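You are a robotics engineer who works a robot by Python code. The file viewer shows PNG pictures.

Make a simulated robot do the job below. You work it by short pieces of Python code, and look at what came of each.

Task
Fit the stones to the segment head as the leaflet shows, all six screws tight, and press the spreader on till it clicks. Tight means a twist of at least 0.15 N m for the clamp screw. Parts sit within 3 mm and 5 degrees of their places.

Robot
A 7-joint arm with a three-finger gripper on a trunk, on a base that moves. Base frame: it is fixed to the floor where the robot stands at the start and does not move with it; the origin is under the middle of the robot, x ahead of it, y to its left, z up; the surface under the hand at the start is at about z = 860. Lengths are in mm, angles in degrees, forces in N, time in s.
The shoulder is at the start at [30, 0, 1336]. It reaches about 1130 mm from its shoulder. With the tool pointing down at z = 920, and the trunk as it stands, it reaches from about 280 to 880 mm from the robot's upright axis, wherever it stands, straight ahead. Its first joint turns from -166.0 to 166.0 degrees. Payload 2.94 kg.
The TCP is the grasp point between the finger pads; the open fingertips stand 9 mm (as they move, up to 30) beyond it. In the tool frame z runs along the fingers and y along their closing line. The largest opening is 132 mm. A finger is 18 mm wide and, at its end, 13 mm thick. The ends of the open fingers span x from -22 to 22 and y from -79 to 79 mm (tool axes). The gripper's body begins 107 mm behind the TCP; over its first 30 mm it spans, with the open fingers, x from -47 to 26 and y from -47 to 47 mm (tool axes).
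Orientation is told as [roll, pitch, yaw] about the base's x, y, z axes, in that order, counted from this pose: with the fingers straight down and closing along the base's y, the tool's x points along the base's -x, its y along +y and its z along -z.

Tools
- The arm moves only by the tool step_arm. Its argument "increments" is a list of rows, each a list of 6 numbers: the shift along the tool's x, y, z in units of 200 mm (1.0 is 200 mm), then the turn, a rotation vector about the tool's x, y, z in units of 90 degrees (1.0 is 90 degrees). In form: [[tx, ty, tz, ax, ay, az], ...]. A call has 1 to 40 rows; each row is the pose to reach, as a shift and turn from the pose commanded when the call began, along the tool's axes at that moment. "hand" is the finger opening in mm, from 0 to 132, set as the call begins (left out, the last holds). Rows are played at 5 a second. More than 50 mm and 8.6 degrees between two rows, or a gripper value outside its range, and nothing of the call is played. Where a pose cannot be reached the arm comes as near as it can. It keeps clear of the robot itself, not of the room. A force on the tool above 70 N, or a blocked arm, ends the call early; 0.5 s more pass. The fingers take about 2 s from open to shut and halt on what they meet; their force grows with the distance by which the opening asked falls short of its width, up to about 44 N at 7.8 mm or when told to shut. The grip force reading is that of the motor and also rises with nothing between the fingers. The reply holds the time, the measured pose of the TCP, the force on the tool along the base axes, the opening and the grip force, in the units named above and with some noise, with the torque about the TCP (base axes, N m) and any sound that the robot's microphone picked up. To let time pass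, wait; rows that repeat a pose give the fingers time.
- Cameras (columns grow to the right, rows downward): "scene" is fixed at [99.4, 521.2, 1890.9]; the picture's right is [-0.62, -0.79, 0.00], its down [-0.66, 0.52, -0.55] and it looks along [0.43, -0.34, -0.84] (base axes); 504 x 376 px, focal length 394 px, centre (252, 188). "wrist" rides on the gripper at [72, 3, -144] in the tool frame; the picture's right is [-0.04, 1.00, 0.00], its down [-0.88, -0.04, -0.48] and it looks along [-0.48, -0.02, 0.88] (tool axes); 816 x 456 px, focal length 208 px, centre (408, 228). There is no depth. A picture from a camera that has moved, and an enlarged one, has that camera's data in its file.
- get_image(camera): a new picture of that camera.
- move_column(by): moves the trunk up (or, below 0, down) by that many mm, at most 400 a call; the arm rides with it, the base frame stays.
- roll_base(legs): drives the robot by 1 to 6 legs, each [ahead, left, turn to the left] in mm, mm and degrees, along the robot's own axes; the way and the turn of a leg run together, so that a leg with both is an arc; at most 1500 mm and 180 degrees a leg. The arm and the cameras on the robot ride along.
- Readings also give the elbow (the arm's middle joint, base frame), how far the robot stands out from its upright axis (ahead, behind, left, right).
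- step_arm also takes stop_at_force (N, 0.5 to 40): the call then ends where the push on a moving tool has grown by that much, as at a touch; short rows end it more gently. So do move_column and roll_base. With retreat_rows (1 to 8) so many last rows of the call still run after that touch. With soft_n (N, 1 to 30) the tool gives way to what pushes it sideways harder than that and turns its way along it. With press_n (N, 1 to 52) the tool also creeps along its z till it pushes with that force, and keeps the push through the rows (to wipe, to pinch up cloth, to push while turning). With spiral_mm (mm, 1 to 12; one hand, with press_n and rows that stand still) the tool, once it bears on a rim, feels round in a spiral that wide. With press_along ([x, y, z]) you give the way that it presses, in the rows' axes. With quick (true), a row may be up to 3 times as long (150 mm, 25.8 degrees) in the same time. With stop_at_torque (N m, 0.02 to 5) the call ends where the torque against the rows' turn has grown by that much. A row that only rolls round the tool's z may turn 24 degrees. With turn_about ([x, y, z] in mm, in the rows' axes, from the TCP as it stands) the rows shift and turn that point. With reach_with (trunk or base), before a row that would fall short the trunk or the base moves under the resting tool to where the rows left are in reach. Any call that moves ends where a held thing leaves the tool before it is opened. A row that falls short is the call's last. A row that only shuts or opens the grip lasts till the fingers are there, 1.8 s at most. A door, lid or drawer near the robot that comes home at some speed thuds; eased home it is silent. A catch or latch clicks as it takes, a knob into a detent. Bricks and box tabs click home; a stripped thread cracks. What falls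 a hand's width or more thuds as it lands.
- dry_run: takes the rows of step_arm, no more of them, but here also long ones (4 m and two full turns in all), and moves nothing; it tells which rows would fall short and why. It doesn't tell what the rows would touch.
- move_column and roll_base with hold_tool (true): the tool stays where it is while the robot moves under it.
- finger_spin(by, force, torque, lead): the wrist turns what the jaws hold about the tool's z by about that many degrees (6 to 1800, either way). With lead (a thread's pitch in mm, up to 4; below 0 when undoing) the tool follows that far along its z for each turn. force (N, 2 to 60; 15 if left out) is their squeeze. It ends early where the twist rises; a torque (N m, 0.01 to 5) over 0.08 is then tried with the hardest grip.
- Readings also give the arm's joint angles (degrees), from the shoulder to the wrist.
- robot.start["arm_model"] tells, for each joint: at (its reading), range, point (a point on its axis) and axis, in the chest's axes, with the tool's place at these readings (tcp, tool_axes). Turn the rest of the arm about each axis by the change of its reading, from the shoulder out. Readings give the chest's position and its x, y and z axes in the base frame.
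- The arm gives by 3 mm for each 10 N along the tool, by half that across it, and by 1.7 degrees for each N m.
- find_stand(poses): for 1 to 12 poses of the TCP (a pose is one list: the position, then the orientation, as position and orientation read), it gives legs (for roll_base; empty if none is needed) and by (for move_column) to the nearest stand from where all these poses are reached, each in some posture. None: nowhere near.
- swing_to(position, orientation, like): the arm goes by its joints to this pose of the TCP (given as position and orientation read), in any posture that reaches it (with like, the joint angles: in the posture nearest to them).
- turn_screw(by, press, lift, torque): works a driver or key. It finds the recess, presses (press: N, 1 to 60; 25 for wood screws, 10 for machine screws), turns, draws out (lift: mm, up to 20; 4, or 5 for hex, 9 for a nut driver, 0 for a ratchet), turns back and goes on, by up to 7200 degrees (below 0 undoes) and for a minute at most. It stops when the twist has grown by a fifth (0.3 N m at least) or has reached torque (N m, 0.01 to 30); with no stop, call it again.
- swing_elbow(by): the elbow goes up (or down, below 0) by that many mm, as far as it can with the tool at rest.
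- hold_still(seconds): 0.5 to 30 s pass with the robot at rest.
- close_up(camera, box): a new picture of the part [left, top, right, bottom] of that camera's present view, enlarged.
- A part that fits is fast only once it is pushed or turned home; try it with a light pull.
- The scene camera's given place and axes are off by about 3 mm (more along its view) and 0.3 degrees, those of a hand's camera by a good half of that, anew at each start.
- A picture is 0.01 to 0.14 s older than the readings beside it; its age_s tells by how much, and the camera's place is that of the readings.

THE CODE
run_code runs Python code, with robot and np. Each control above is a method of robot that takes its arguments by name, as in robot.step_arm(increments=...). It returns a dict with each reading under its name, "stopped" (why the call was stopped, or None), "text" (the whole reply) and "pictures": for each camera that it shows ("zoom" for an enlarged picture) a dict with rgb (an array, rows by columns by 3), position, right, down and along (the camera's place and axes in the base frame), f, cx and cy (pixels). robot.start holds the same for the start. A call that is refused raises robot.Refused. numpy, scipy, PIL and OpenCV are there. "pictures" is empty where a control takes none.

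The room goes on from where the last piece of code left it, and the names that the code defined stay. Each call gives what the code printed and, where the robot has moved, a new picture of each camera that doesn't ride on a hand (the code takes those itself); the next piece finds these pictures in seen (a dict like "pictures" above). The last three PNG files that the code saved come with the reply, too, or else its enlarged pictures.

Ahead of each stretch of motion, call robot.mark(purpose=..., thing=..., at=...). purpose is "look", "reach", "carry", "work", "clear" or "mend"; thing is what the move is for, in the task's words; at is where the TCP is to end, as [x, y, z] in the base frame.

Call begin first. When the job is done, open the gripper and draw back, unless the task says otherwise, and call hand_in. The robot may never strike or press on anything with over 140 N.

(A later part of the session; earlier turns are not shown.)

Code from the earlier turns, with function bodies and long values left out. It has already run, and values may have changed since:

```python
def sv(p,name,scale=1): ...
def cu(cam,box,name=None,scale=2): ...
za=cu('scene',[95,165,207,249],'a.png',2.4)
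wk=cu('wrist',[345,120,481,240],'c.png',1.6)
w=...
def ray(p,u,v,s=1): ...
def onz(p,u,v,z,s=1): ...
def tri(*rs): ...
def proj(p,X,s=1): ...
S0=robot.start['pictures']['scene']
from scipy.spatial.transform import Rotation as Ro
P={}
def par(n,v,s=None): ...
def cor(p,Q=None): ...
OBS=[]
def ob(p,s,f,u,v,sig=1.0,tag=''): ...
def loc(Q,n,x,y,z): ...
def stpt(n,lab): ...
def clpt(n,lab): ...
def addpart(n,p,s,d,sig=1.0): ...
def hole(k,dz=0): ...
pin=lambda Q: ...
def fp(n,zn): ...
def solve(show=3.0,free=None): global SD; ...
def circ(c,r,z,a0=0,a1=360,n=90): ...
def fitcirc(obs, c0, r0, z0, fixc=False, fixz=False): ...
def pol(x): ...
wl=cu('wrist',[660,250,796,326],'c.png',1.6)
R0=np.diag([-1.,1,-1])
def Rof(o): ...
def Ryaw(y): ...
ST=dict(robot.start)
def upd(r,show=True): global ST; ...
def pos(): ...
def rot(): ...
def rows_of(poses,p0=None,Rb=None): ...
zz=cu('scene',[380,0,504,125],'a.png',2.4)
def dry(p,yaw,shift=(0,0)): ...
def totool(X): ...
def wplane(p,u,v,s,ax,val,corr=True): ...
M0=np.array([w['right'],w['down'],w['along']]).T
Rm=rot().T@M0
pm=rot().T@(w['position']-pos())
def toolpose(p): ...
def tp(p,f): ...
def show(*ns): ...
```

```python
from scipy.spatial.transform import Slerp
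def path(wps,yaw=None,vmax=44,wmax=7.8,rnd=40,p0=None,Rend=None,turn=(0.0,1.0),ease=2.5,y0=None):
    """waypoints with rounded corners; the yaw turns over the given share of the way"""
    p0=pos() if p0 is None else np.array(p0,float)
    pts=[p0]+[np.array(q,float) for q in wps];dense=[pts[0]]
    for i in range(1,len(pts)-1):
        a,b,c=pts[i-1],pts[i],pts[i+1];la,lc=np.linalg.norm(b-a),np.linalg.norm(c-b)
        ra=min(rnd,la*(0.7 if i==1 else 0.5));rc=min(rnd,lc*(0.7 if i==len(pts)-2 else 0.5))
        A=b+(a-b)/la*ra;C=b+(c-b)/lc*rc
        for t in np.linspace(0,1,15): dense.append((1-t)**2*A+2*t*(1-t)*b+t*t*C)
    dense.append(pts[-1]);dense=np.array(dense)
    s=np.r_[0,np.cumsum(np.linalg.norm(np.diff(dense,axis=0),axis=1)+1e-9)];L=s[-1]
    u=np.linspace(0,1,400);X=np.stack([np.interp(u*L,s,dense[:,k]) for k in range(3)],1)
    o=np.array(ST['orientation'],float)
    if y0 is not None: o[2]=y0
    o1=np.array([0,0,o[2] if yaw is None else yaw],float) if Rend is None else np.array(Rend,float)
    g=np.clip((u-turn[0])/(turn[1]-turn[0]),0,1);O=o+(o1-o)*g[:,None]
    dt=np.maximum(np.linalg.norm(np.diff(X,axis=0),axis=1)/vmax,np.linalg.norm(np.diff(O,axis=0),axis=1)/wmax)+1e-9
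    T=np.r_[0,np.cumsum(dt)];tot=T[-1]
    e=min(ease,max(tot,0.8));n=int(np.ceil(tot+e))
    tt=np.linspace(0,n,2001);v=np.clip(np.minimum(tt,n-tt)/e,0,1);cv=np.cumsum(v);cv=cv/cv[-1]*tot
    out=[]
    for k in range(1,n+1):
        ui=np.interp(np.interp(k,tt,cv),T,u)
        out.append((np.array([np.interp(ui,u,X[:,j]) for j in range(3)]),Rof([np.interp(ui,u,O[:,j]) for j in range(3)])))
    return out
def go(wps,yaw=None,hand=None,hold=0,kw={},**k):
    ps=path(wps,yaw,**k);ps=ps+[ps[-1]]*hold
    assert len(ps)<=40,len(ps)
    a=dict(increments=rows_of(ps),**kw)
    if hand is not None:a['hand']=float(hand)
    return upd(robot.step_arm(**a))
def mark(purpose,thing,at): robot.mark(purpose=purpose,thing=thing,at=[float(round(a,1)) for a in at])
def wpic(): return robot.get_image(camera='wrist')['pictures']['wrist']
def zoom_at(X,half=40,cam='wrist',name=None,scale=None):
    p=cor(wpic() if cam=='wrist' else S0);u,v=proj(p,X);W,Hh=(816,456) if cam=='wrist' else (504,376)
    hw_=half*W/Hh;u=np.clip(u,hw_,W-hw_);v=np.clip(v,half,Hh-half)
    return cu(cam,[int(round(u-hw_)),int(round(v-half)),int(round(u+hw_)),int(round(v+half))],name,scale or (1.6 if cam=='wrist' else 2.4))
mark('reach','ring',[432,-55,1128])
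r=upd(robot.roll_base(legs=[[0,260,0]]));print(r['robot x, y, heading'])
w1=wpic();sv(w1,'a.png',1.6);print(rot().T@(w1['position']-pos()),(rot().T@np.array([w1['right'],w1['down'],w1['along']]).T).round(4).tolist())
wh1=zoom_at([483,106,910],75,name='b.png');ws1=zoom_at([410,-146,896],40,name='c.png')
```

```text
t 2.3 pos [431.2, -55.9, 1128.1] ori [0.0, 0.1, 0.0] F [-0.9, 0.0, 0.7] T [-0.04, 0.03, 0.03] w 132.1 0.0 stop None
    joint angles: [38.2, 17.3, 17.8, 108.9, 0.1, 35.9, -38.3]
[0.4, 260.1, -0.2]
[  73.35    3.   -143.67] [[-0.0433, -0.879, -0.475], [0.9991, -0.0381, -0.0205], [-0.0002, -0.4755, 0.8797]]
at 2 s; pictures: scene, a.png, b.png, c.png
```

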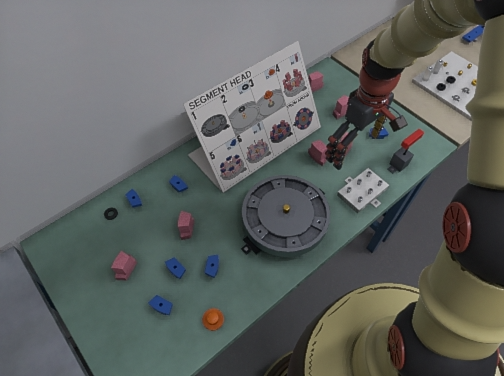

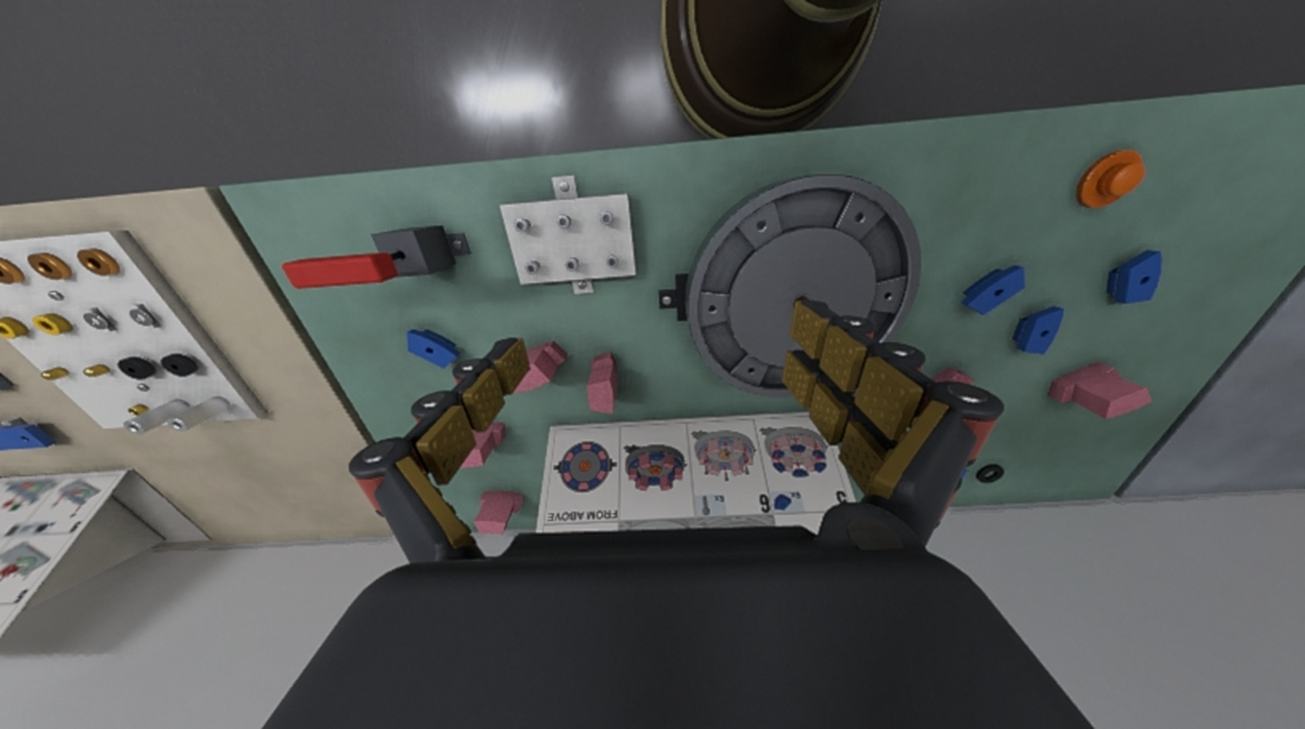

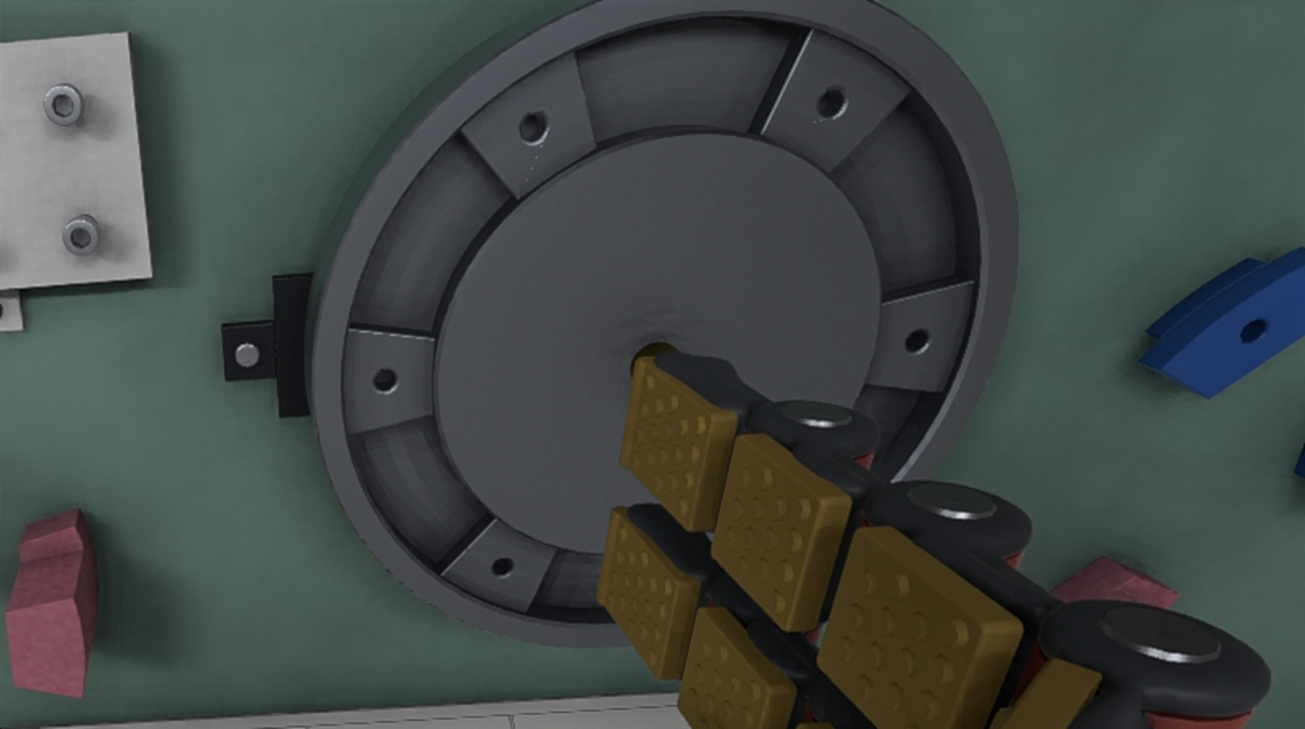

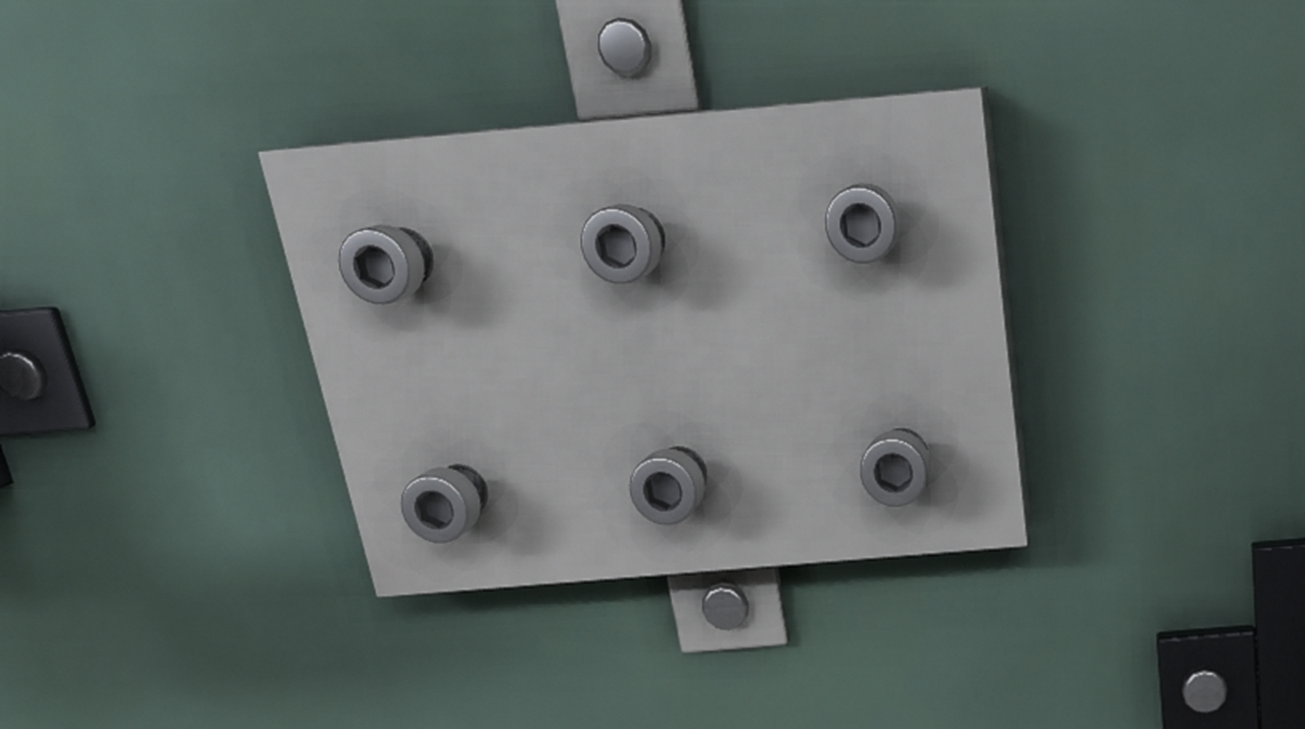

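```python
MS=[(Rm.copy(),pm.copy())]
def addmount(p):
    global Rm,pm
    MS.append((rot().T@np.array([p['right'],p['down'],p['along']]).T,rot().T@(p['position']-pos())))
    Rm=Ro.from_matrix([m[0] for m in MS]).mean().as_matrix();pm=np.mean([m[1] for m in MS],0);TPC.clear()
TPC={}
def tpose(p):
    if id(p) not in TPC: TPC[id(p)]=(p,toolpose(p))
    return TPC[id(p)][1]
def tp(p,f): return lambda Q:tpose(p)[0]+tpose(p)[1]@np.array(f(Q))
addmount(w1)
OBS[:]=[o for o in OBS if o[6]!='pad']
for (u,v),x,sy,dz in [((159,676),(0,-1),-1,0),((127,557),(0,1),-1,0),((35,652),(0,1),-1,1),((1165,420),(1,1),1,0),((1143,548),(1,-1),1,0),((1135,607),(-1,1),1,0),((1115,712),(-1,-1),1,0),((1225,633),(1,-1),1,1),((1270,490),(1,1),1,1)]:
    ob(wk,1.6,tp(wk,lambda Q,x=x,sy=sy,dz=dz:[x[0]*Q['fc']+x[1]*Q['fw'],sy*Q['fy0'],Q['fz0']-dz*Q['fl']]),u,v,sig=4,tag='pad')
for k,uv in {0:(502,567),5:(385,380),4:(534,126),3:(832,103),2:(917,341)}.items(): ob(wh1,1.6,hole(k),*uv,tag=f'hole{k}')
for k,uv in enumerate([(434,509),(662,490),(893,472),(374,266),(616,245),(860,224)]): ob(ws1,1.6,fp(f'W{k}','scz'),*uv,tag=f'W{k}')
for k,uv in enumerate([(377,597),(1026,546),(981,88),(259,152)]): ob(ws1,1.6,fp(f'B{k}','blz'),*uv,tag=f'B{k}')
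addpart('C4',wh1,1.6,{'h':(1253,331)})
solve();show('s','w','f','z','H')
wk1=zoom_at([407,-320,950],45,name='a.png');wp1=zoom_at([375,437,870],38,name='b.png');wc1=zoom_at([530,470,880],65,name='c.png')
```

```text
rms 0.91
  out S4fo+ [ 4.38 -3.33]
  out S6to+ [-1.76 -3.12]
{'sp0': (0.16, 1.01), 'sr0': (-0.04, 0.05), 'sp1': (-0.33, 1.1), 'sr1': (-0.18, 0.05), 'sp2': (5.35, 1.66), 'sr2': (0.0, 0.02), 'wp0': (-1.76, 0.24), 'wr0': (-0.01, 0.04), 'wp1': (0.8, 0.49), 'wr1': (0.04, 0.02), 'wp2': (0.07, 1.54), 'wr2': (0.01, 0.02), 'zt': (858.27, 1.52), 'sxo': (14.13, 0.1), 'sxi': (-14.0, 0.0), 'syo': (24.76, 0.08), 'syi': (18.45, 0.08), 'sh': (60.52, 0.17), 'fxo': (11.07, 0.1), 'fyo': (36.21, 0.08), 'fyi': (27.65, 0.09), 'fh': (18.68, 0.18), 'Hx': (482.08, 0.7), 'Hy': (104.91, 0.3), 'Ha': (-28.11, 0.05), 'Hr': (97.14, 0.1), 'Hz': (909.53, 1.5), 'scz': (897.33, 1.48), 'fw': (8.65, 0.2), 'fc': (13.05, 0.26), 'fz0': (7.89, 0.93), 'fy0': (66.3, 0.58), 'fl': (26.45, 0.72)}
at 2 s; pictures: a.png, b.png, c.png
```

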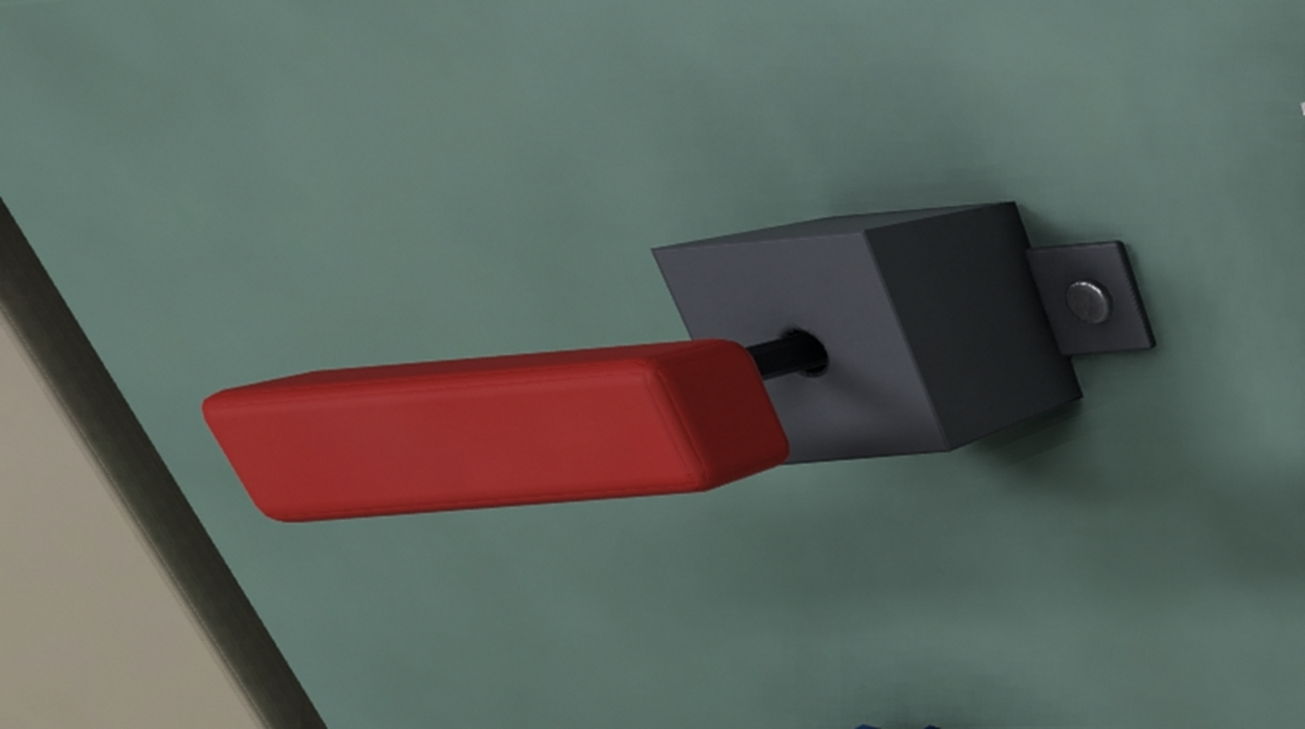

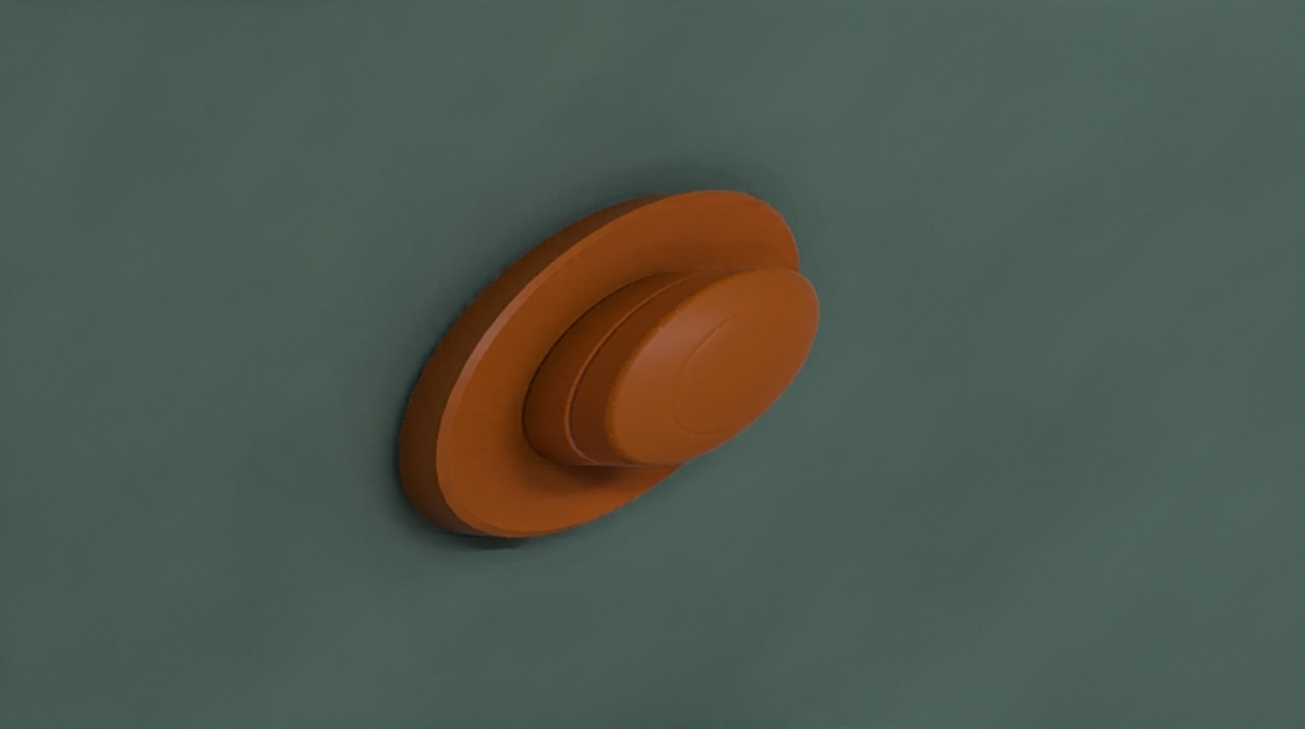

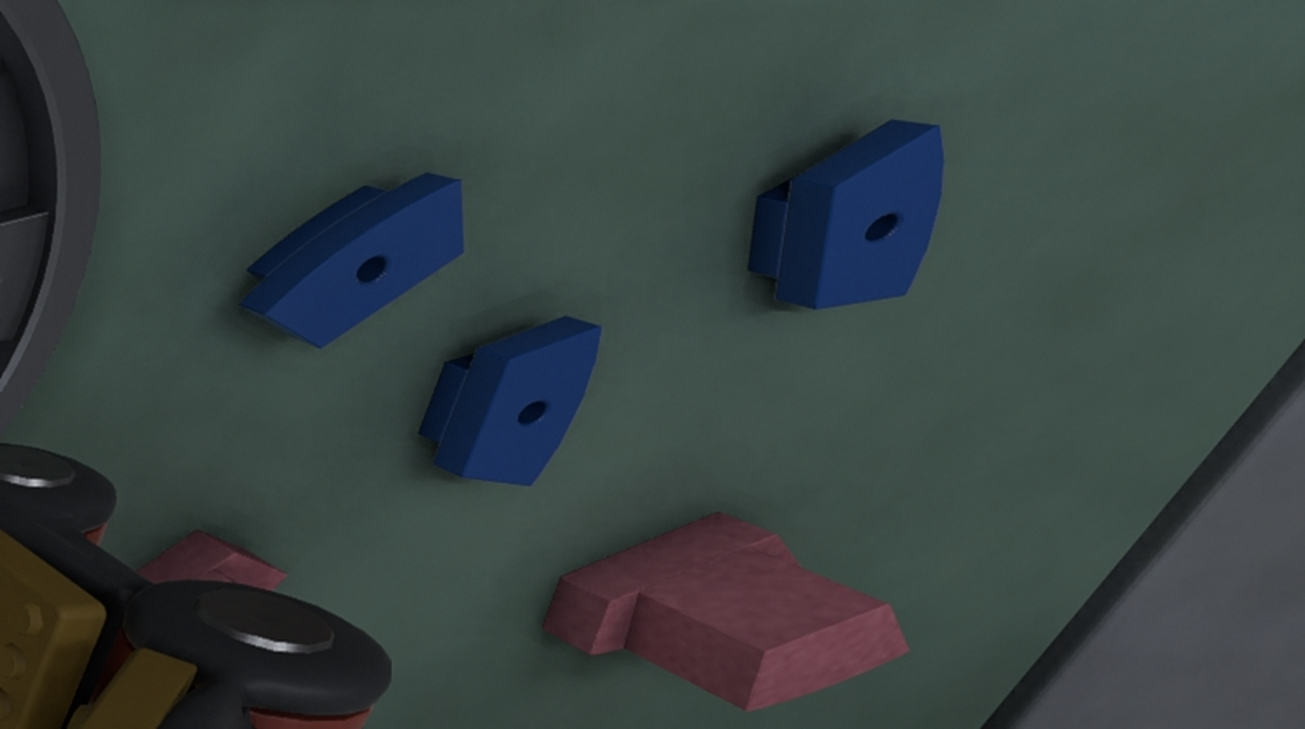

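```python
addpart('C4',wc1,1.6,{'h':(371,268),'to-':(461,180),'ti-':(464,253),'ti+':(321,348)})
addpart('C3',wc1,1.6,{'h':(532,412),'to+':(601,326),'to-':(531,486),'ti-':(463,477),'ti+':(508,361)})
addpart('C5',wc1,1.6,{'h':(881,227),'to+':(939,126),'to-':(905,295),'ti-':(816,309),'ti+':(833,185)})
addpart('S2',wc1,1.6,{'to+':(909,650),'ti+':(890,605),'ti-':(763,650),'to-':(747,711)})
solve()
rg=fitcirc([(za,2.4,[(137,526),(178,487),(209,512),(169,549)])],[811,497],18,P['zt']+5.5,fixz=True)[0][0];print(rg)
mark('reach','ring',[*rg,935])
go([[rg[0]-40,rg[1]-40,1010],[rg[0],rg[1],935]],yaw=0,hand=56,rnd=70)
w2=wpic();addmount(w2);sv(w2,'a.png',1.6);wr2=zoom_at([*rg,885],60,name='b.png');zr2=zoom_at([*rg,900],32,'scene','c.png')
```

```text
rms 0.95
  out S2bo+ [ 3.01 -0.5 ]
  out S4fo+ [ 4.44 -3.34]
  out S5to+ [-0.84  2.92]
  out S6to+ [-1.48 -3.06]
  out C3ti+ [-0.16 -3.07]
[816.46 499.7 ]
t 7.3 pos [816.1, 498.7, 937.5] ori [0.0, 0.1, 0.0] F [-0.3, 0.6, 0.3] T [-0.03, 0.0, -0.02] w 56.1 0.1 stop None
    joint angles: [-17.0, 74.3, 4.4, 43.7, 0.1, 57.1, 17.0] | joints allow a turn about the tool's z of: [150.0, -190.0]
at 7 s; pictures: scene, a.png, b.png, c.png
```

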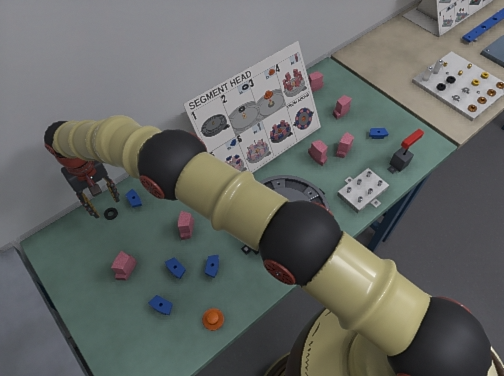

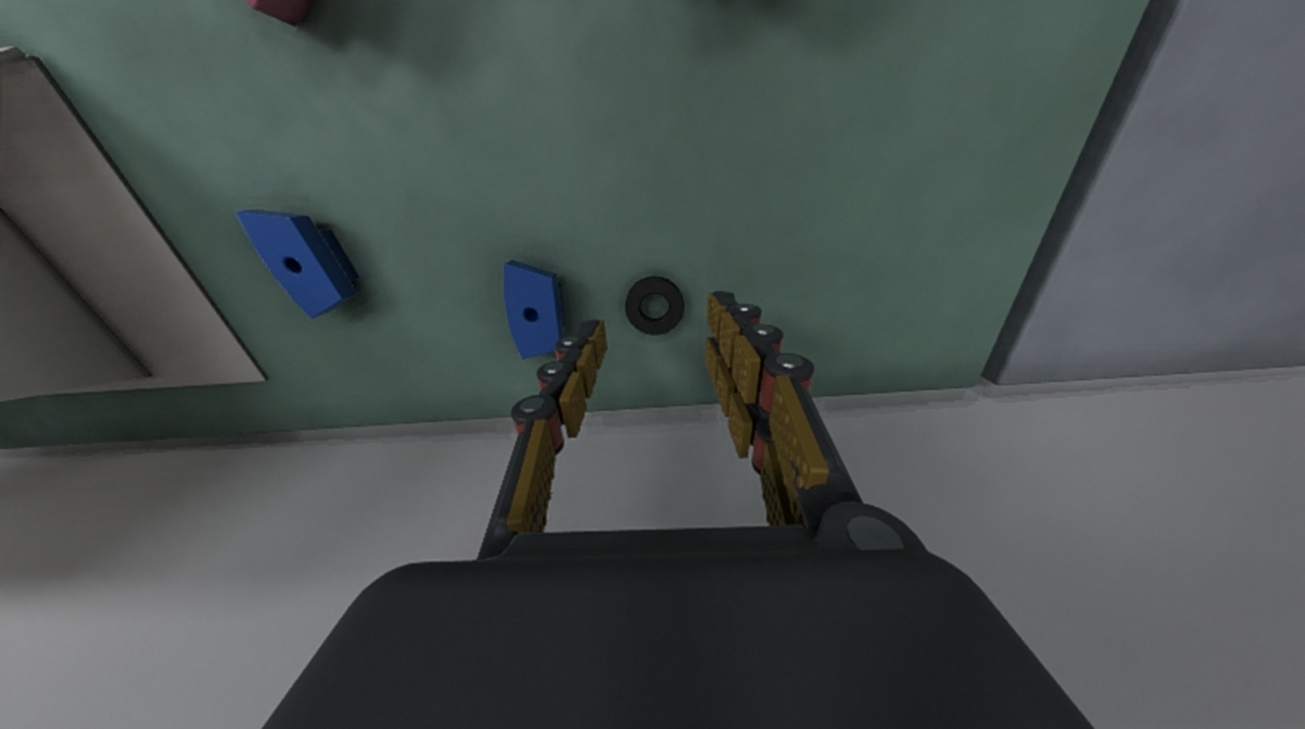

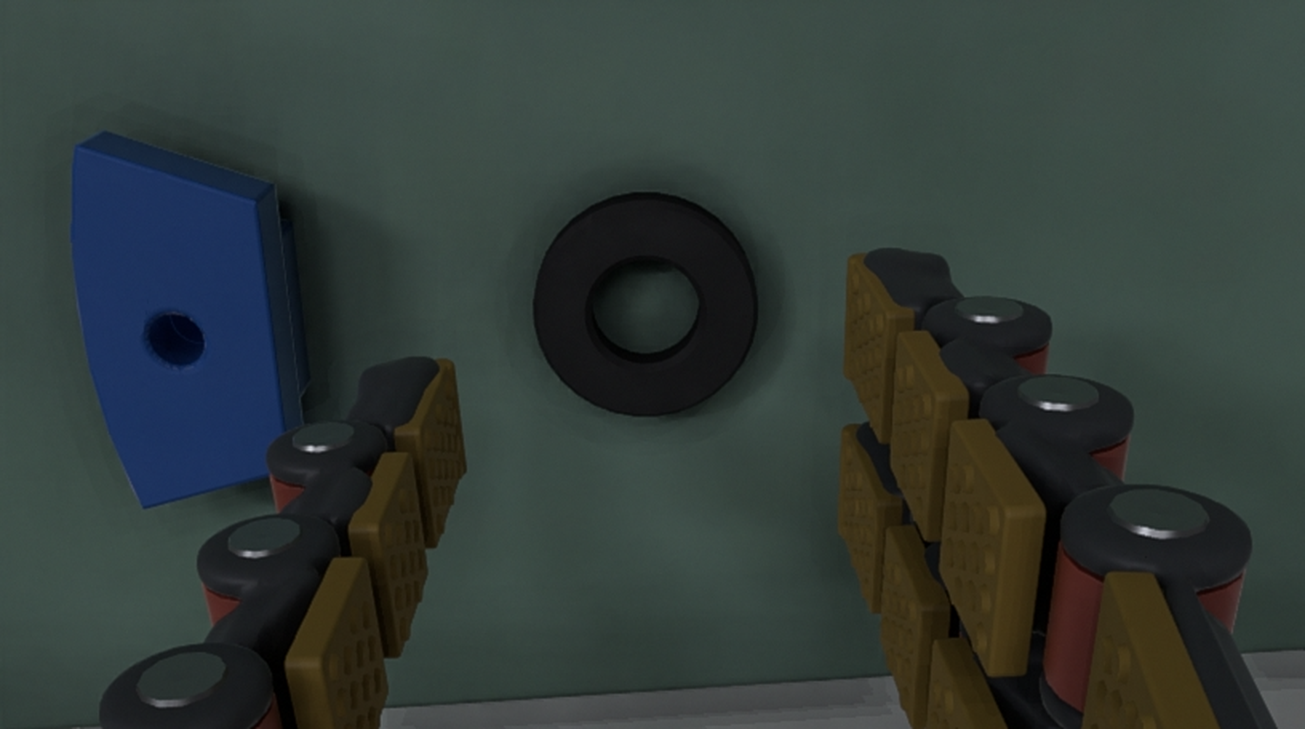

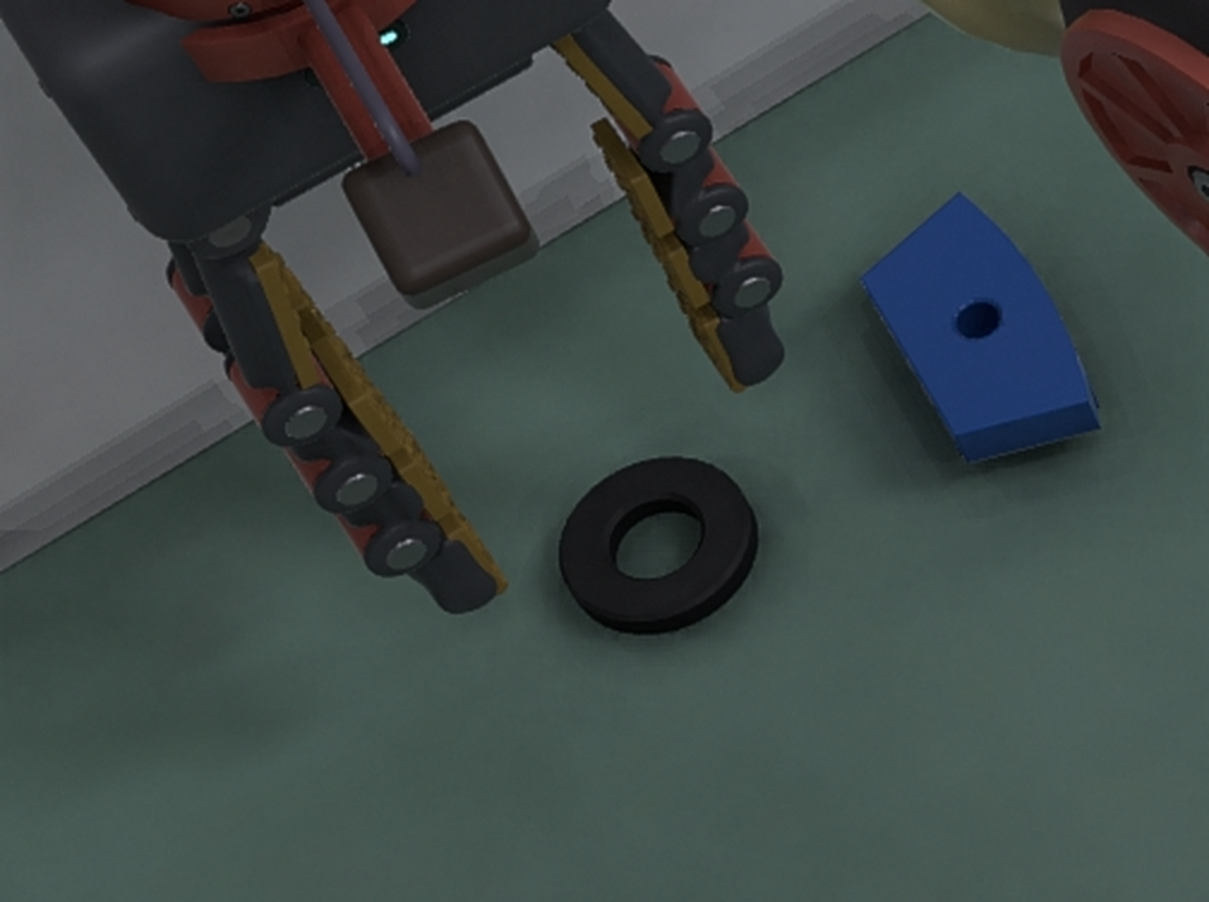

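```python
par('fz1',29,5);par('fy1',28.3,0.7)
for (u,v),x,sy,dz in [((467,470),(0,-1),-1,0),((454,362),(0,1),-1,0),((847,259),(1,1),1,0),((843,375),(1,-1),1,0),((841,428),(-1,1),1,0),((838,530),(-1,-1),1,0)]:
    ob(wr2,1.6,tp(wr2,lambda Q,x=x,sy=sy,dz=dz:[x[0]*Q['fc']+x[1]*Q['fw'],sy*Q['fy1'],Q['fz1']-dz*Q['fl']]),u,v,sig=4,tag='pad')
for (u,v),x,sy in [((746,390),(0,1),-1),((509,590),(1,1),1)]:
    ob(zr2,2.4,tp(wr2,lambda Q,x=x,sy=sy:[x[0]*Q['fc']+x[1]*Q['fw'],sy*Q['fy1'],Q['fz1']]),u,v,sig=3,tag='pad')
addpart('C1',wr2,1.6,{'h':(175,338),'to-':(76,148),'ti-':(256,201),'to+':(144,508)},sig=1.5)
solve();show('s','w','f','z','H','c','C1');print(pm,tpose(wr2)[0])
print(fitcirc([(wr2,1.6,[(534,310),(757,305),(645,416),(566,387),(724,386)]),(zr2,2.4,[(560,555),(670,457),(600,482),(725,470)])],rg,20,864))
print(fitcirc([(wr2,1.6,[(534,305),(757,300),(645,192),(566,226),(724,224)]),(zr2,2.4,[(648,633),(758,535),(722,605)])],rg,20,859))
```

```text
rms 0.98
  out S4fo+ [ 4.67 -3.64]
  out S6to+ [-1.86 -3.  ]
{'sp0': (-0.02, 0.85), 'sr0': (0.01, 0.04), 'sp1': (0.08, 0.95), 'sr1': (-0.14, 0.04), 'sp2': (3.62, 1.4), 'sr2': (-0.03, 0.02), 'wp0': (-1.83, 0.18), 'wr0': (-0.04, 0.03), 'wp1': (1.18, 0.48), 'wr1': (0.03, 0.02), 'wp2': (-2.3, 1.46), 'wr2': (-0.03, 0.01), 'zt': (861.02, 1.44), 'sxo': (14.12, 0.09), 'sxi': (-14.0, 0.0), 'syo': (24.77, 0.07), 'syi': (18.48, 0.08), 'sh': (60.51, 0.16), 'fxo': (11.04, 0.1), 'fyo': (36.18, 0.08), 'fyi': (27.62, 0.08), 'fh': (18.69, 0.18), 'cxo': (10.63, 0.11), 'cxi': (-16.24, 0.11), 'cyo': (31.72, 0.07), 'cyi': (23.56, 0.07), 'ch': (19.86, 0.21), 'cl': (8.45, 0.33), 'cbx': (13.87, 0.33), 'cby': (20.99, 0.19), 'C1x': (811.17, 0.61), 'C1y': (419.91, 0.23), 'C1a': (-93.03, 0.18), 'Hx': (481.29, 0.61), 'Hy': (104.78, 0.22), 'Ha': (-28.08, 0.05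), 'Hr': (97.13, 0.09), 'Hz': (911.67, 1.42), 'scz': (899.61, 1.42), 'fw': (8.76, 0.16), 'fc': (13.14, 0.2), 'fz0': (8.25, 0.92), 'fy0': (67.17, 0.56), 'fl': (26.66, 0.73), 'fz1': (28.77, 1.12), 'fy1': (28.72, 0.28)}
[  73.88    3.25 -142.9 ] [815.35 498.71 936.43]
((array([814.37, 498.45]), np.float64(19.803204476788896), np.float64(866.9093044840091)), array([ 0.05, -0.24, -0.2 ,  0.33, -0.1 ,  0.37, -0.29,  0.16, -0.07]))
((array([814.14, 498.53]), np.float64(19.941476817697193), np.float64(862.1337712359875)), array([ 0.34, -0.08,  0.07,  0.03, -0.18,  0.24, -0.48,  0.05]))
at 7 s; pictures: none, as the robot has not moved
```

```python
print(ST['pictures'].keys())
CUR={}
def rpos(): return np.array(ST['position'],float)
def rrot(): return Rof(ST['orientation'])
def addmount(p):
    global Rm,pm
    MS.append((rrot().T@np.array([p['right'],p['down'],p['along']]).T,None))
    Rm=Ro.from_matrix([m[0] for m in MS]).mean().as_matrix()
    R=np.array([p['right'],p['down'],p['along']]).T@Rm.T
    PMS.append(R.T@(p['position']-rpos()));pm=np.mean(PMS,0);TPC.clear()
PMS=[m[1] for m in MS]
def refresh(add=True):
    p=wpic()
    if add and 'wrist' in ST.get('pictures',{}): addmount(ST['pictures']['wrist'])
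    o,R=toolpose(p);CUR.update(p=o,R=R,pic=p,ori=Ro.from_matrix(R@R0).as_euler('xyz',degrees=True))
def pos(): return CUR['p'].copy()
def rot(): return CUR['R'].copy()
def upd(r,show=True):
    global ST
    ST=r;refresh()
    if show:
        print('t',r['clock'],'read',r['position'],'cam',pos(),CUR['ori'],'F',r['wrist_force'],'T',r['torque'],'w',r['gripper_width'],r['grasp_force'],'stop',r['stopped'])
        ex=[l for l in r['text'].split('\n') if not any(l.startswith(k) for k in ('clock','position','orientation','wrist_force','torque','gripper_width','grasp_force','elbow','trunk','robot x','stands','chest','joints allow'))]
        print('   ',' | '.join(ex))
    return r
_path=path
def path(wps,yaw=None,**k):
    global ST
    keep=ST;ST=dict(ST,orientation=list(CUR['ori']))
    try: return _path(wps,yaw,**k)
    finally: ST=keep
def grip(wd,n=1): return upd(robot.step_arm(increments=[[0]*6]*n,hand=float(wd)))
refresh(False);print(pos(),CUR['ori'])
mark('reach','ring',[814.3,498.5,892.5])
go([[814.3,498.5,915],[814.3,498.5,892.5]],yaw=0,kw=dict(stop_at_force=8))
wr3=zoom_at([814,498,866],45,name='a.png');zr3=zoom_at([814,498,880],32,'scene','b.png')
```

```text
dict_keys([])
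[815.35 498.71 936.43] [-0.02  0.13 -0.  ]
t 9.5 read [814.7, 499.3, 891.9] cam [815.1  499.2  891.36] [-0.04  0.11 -0.05] F [-0.2, -0.2, -0.4] T [-0.05, 0.02, 0.01] w 56.1 0.2 stop None
    joint angles: [-17.1, 79.0, 4.4, 40.5, 0.1, 55.8, 17.1]
at 10 s; pictures: scene, a.png, b.png
```

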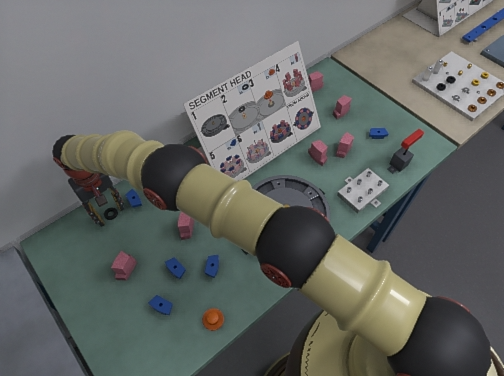

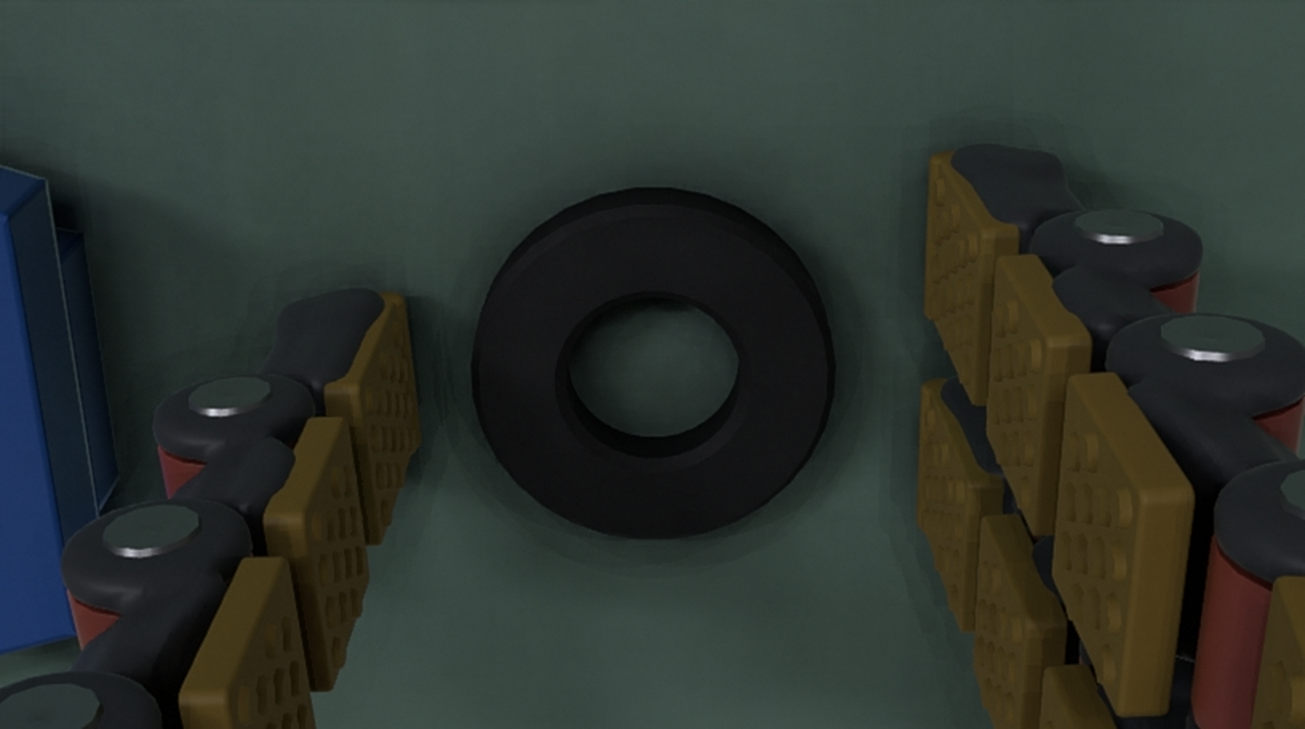

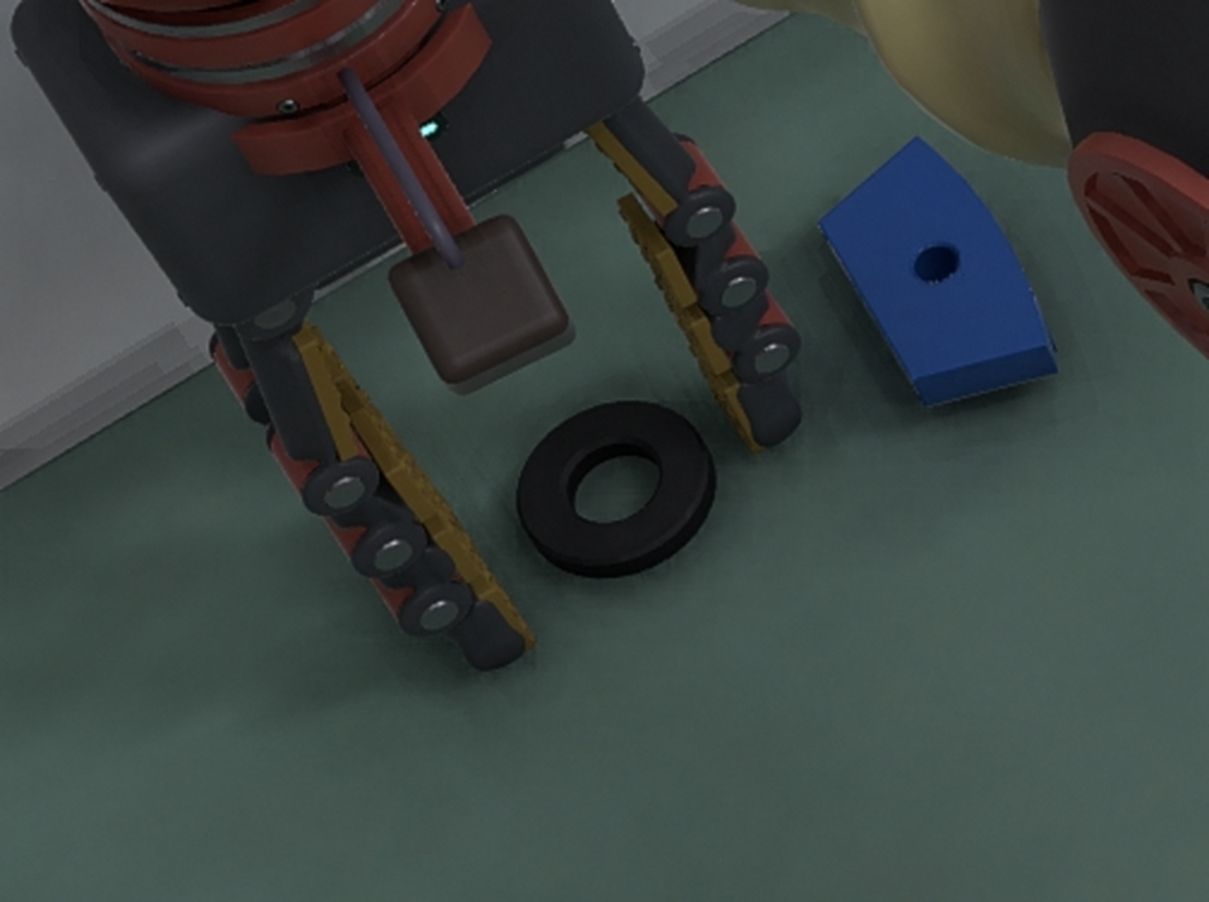

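```python
def refresh(add=True):
    p=wpic()
    if add: addmount(p)
    o,R=toolpose(p);CUR.update(p=o,R=R,pic=p,ori=Ro.from_matrix(R@R0).as_euler('xyz',degrees=True))
grip(35)
wr4=zoom_at([814,498,866],45,name='a.png');print(pm)
```

```text
t 10.9 read [813.0, 498.8, 892.7] cam [814.29 498.13 892.67] [ 0.21 -0.05  0.02] F [-0.2, 0.8, 1.0] T [0.05, -0.01, -0.02] w 39.3 16.9 stop None
    mean force: [0.04, 0.24, 0.21] | joint angles: [-17.1, 78.4, 4.8, 41.1, 0.3, 55.1, 16.9]
[  73.45    3.02 -142.89]
at 11 s; pictures: scene, a.png
```

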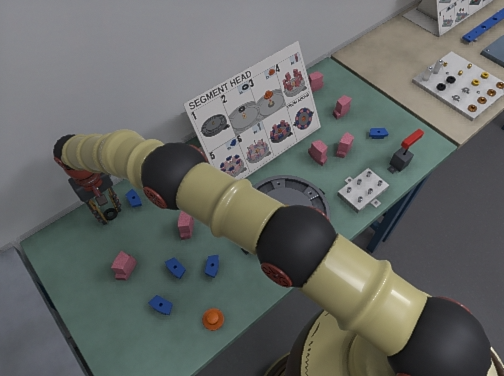

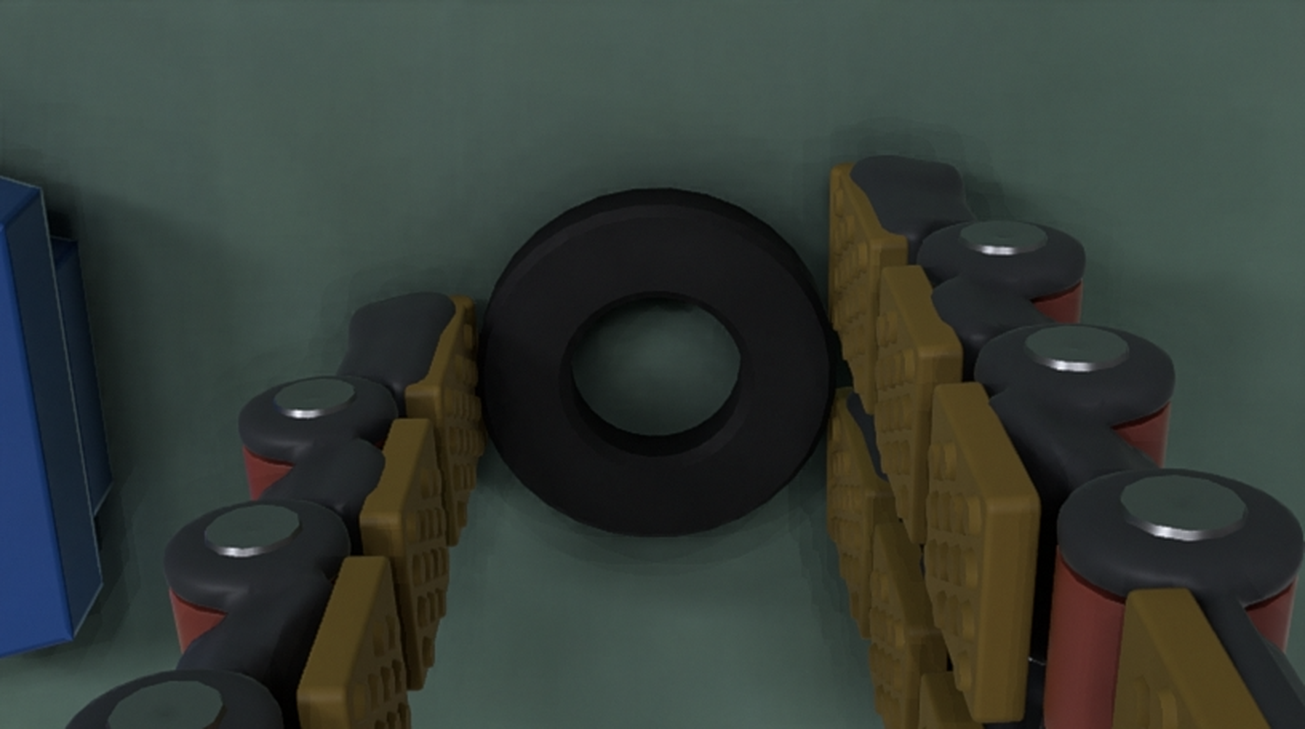

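```python
for p,a,b in ((wr3,(47,181),(82,234)),(wr4,(40,188),(77,242))):
    print(p['cx'],p['cy'],p['f'],p['position'],onz(cor(p),*a,P['zt']+8.45,1.6),onz(cor(p),*b,P['zt'],1.6),tpose(p)[0])
print(loc(P,'C1',P['cxi'],-P['cyi'],8.45))
print(fitcirc([(wr3,1.6,[(473,372),(834,368),(654,538),(526,494),(782,490)])],rg,20,866.9,fixz=True))
print(fitcirc([(wr4,1.6,[(482,368),(835,368),(658,536),(531,490),(785,488)])],rg,20,866.9,fixz=True))
print(np.array(PMS))
```

```text
405.5 324.3 1056.5 [ 741.5  502.6 1034.4] [789.96 437.23 869.47] [798.43 436.57 861.02] [814.71 499.45 891.39]
397.9 328.7 1050.3 [ 740.7  500.6 1035.5] [789.71 435.86 869.47] [798.37 435.47 861.02] [814.29 498.13 892.67]
[788.5  437.37 869.47]
((array([815.92, 497.79]), np.float64(19.7844388012439), 866.9), array([-0.1 ,  0.03, -0.18,  0.22,  0.04]))
((array([815.39, 498.54]), np.float64(19.57381010673099), 866.9), array([-0.06, -0.01, -0.16,  0.14,  0.08]))
[[  73.75    3.45 -143.17]
 [  73.35    3.   -143.67]
 [  74.55    3.3  -141.87]
 [  72.16    2.35 -142.86]]
at 11 s; pictures: none, as the robot has not moved
```

```python
CMD=dict(p=np.array([814.2,498.9,892.2]),o=np.array([0.05,0.03,0.0]))
def cpos(): return CMD['p'].copy()
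def crot(): return Rof(CMD['o'])
def path(wps,yaw=None,**k):
    global ST
    keep=ST;ST=dict(ST,orientation=list(CMD['o']))
    try: return _path(wps,yaw,p0=cpos(),**k)
    finally: ST=keep
def eul(R,near):
    o=Ro.from_matrix(R@R0).as_euler('xyz',degrees=True);o[2]=near+(o[2]-near+180)%360-180;return o
def upd(r,show=True):
    global ST
    ST=r;refresh()
    if show:
        print('t',r['clock'],'cmd',cpos(),CMD['o'],'read-cmd',rpos()-cpos(),'cam-cmd',pos()-cpos(),eul(rot(),CMD['o'][2])-CMD['o'],'F',r['wrist_force'],'T',r['torque'],'w',r['gripper_width'],r['grasp_force'],'stop',r['stopped'])
        ex=[l for l in r['text'].split('\n') if not any(l.startswith(k) for k in ('clock','position','orientation','wrist_force','torque','gripper_width','grasp_force','elbow','trunk','robot x','stands','chest','joints allow'))]
        print('   ',' | '.join(ex))
    return r
def resync(zonly=False):
    m=(pos()+rpos())/2
    if zonly: CMD['p'][2]=m[2]
    else: CMD['p']=m;CMD['o']=(eul(rot(),CMD['o'][2])+eul(rrot(),CMD['o'][2]))/2
def play(ps,hand=None,yawend=None,**kw):
    assert len(ps)<=40,len(ps)
    a=dict(increments=rows_of(ps,cpos(),crot()),**kw)
    if hand is not None:a['hand']=float(hand)
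    r=robot.step_arm(**a)
    y=CMD['o'][2]
    for p_,R_ in ps: y=eul(R_,y)[2]
    CMD['p']=np.array(ps[-1][0]);CMD['o']=eul(ps[-1][1],y)
    upd(r)
    if r['stopped'] or 'press_n' in kw or 'soft_n' in kw:
        d=(pos()+rpos())/2-cpos()
        resync(zonly=np.linalg.norm(d[:2])<2 and 'spiral_mm' not in kw and 'soft_n' not in kw);print('    resync',cpos())
    return r
def go(wps,yaw=None,hand=None,hold=0,kw={},**k):
    ps=path(wps,yaw,**k);return play(ps+[ps[-1]]*hold,hand,**kw)
def intool(p,X): o,R=tpose(p);return R.T@(np.asarray(X)-o)
print(intool(wr4,[815.39,498.54,866.9]),P['pinz'])
mark('carry','ring',[P['Hx'],P['Hy'],977])
go([[814.2,498.9,1000],[P['Hx'],P['Hy'],1005],[P['Hx'],P['Hy'],977]],yaw=0,rnd=70,hold=1)
w5=wpic();wh5=zoom_at([P['Hx']-15,P['Hy'],912],105,name='a.png');wp5=zoom_at([P['Hx'],P['Hy'],940],38,name='b.png')
```

```text
[-1.08  0.31 25.77] 937.3973488387895
t 15.7 cmd [481.29 104.78 977.  ] [0. 0. 0.] read-cmd [-0.59 -0.68  1.5 ] cam-cmd [0.58 0.05 0.64] [-0.1  -0.09  0.14] F [0.6, 0.0, 0.3] T [-0.01, 0.01, 0.02] w 39.3 17.0 stop None
    joint angles: [18.8, 24.5, 32.1, 105.3, 0.0, 17.7, -18.8]
at 16 s; pictures: scene, a.png, b.png
```

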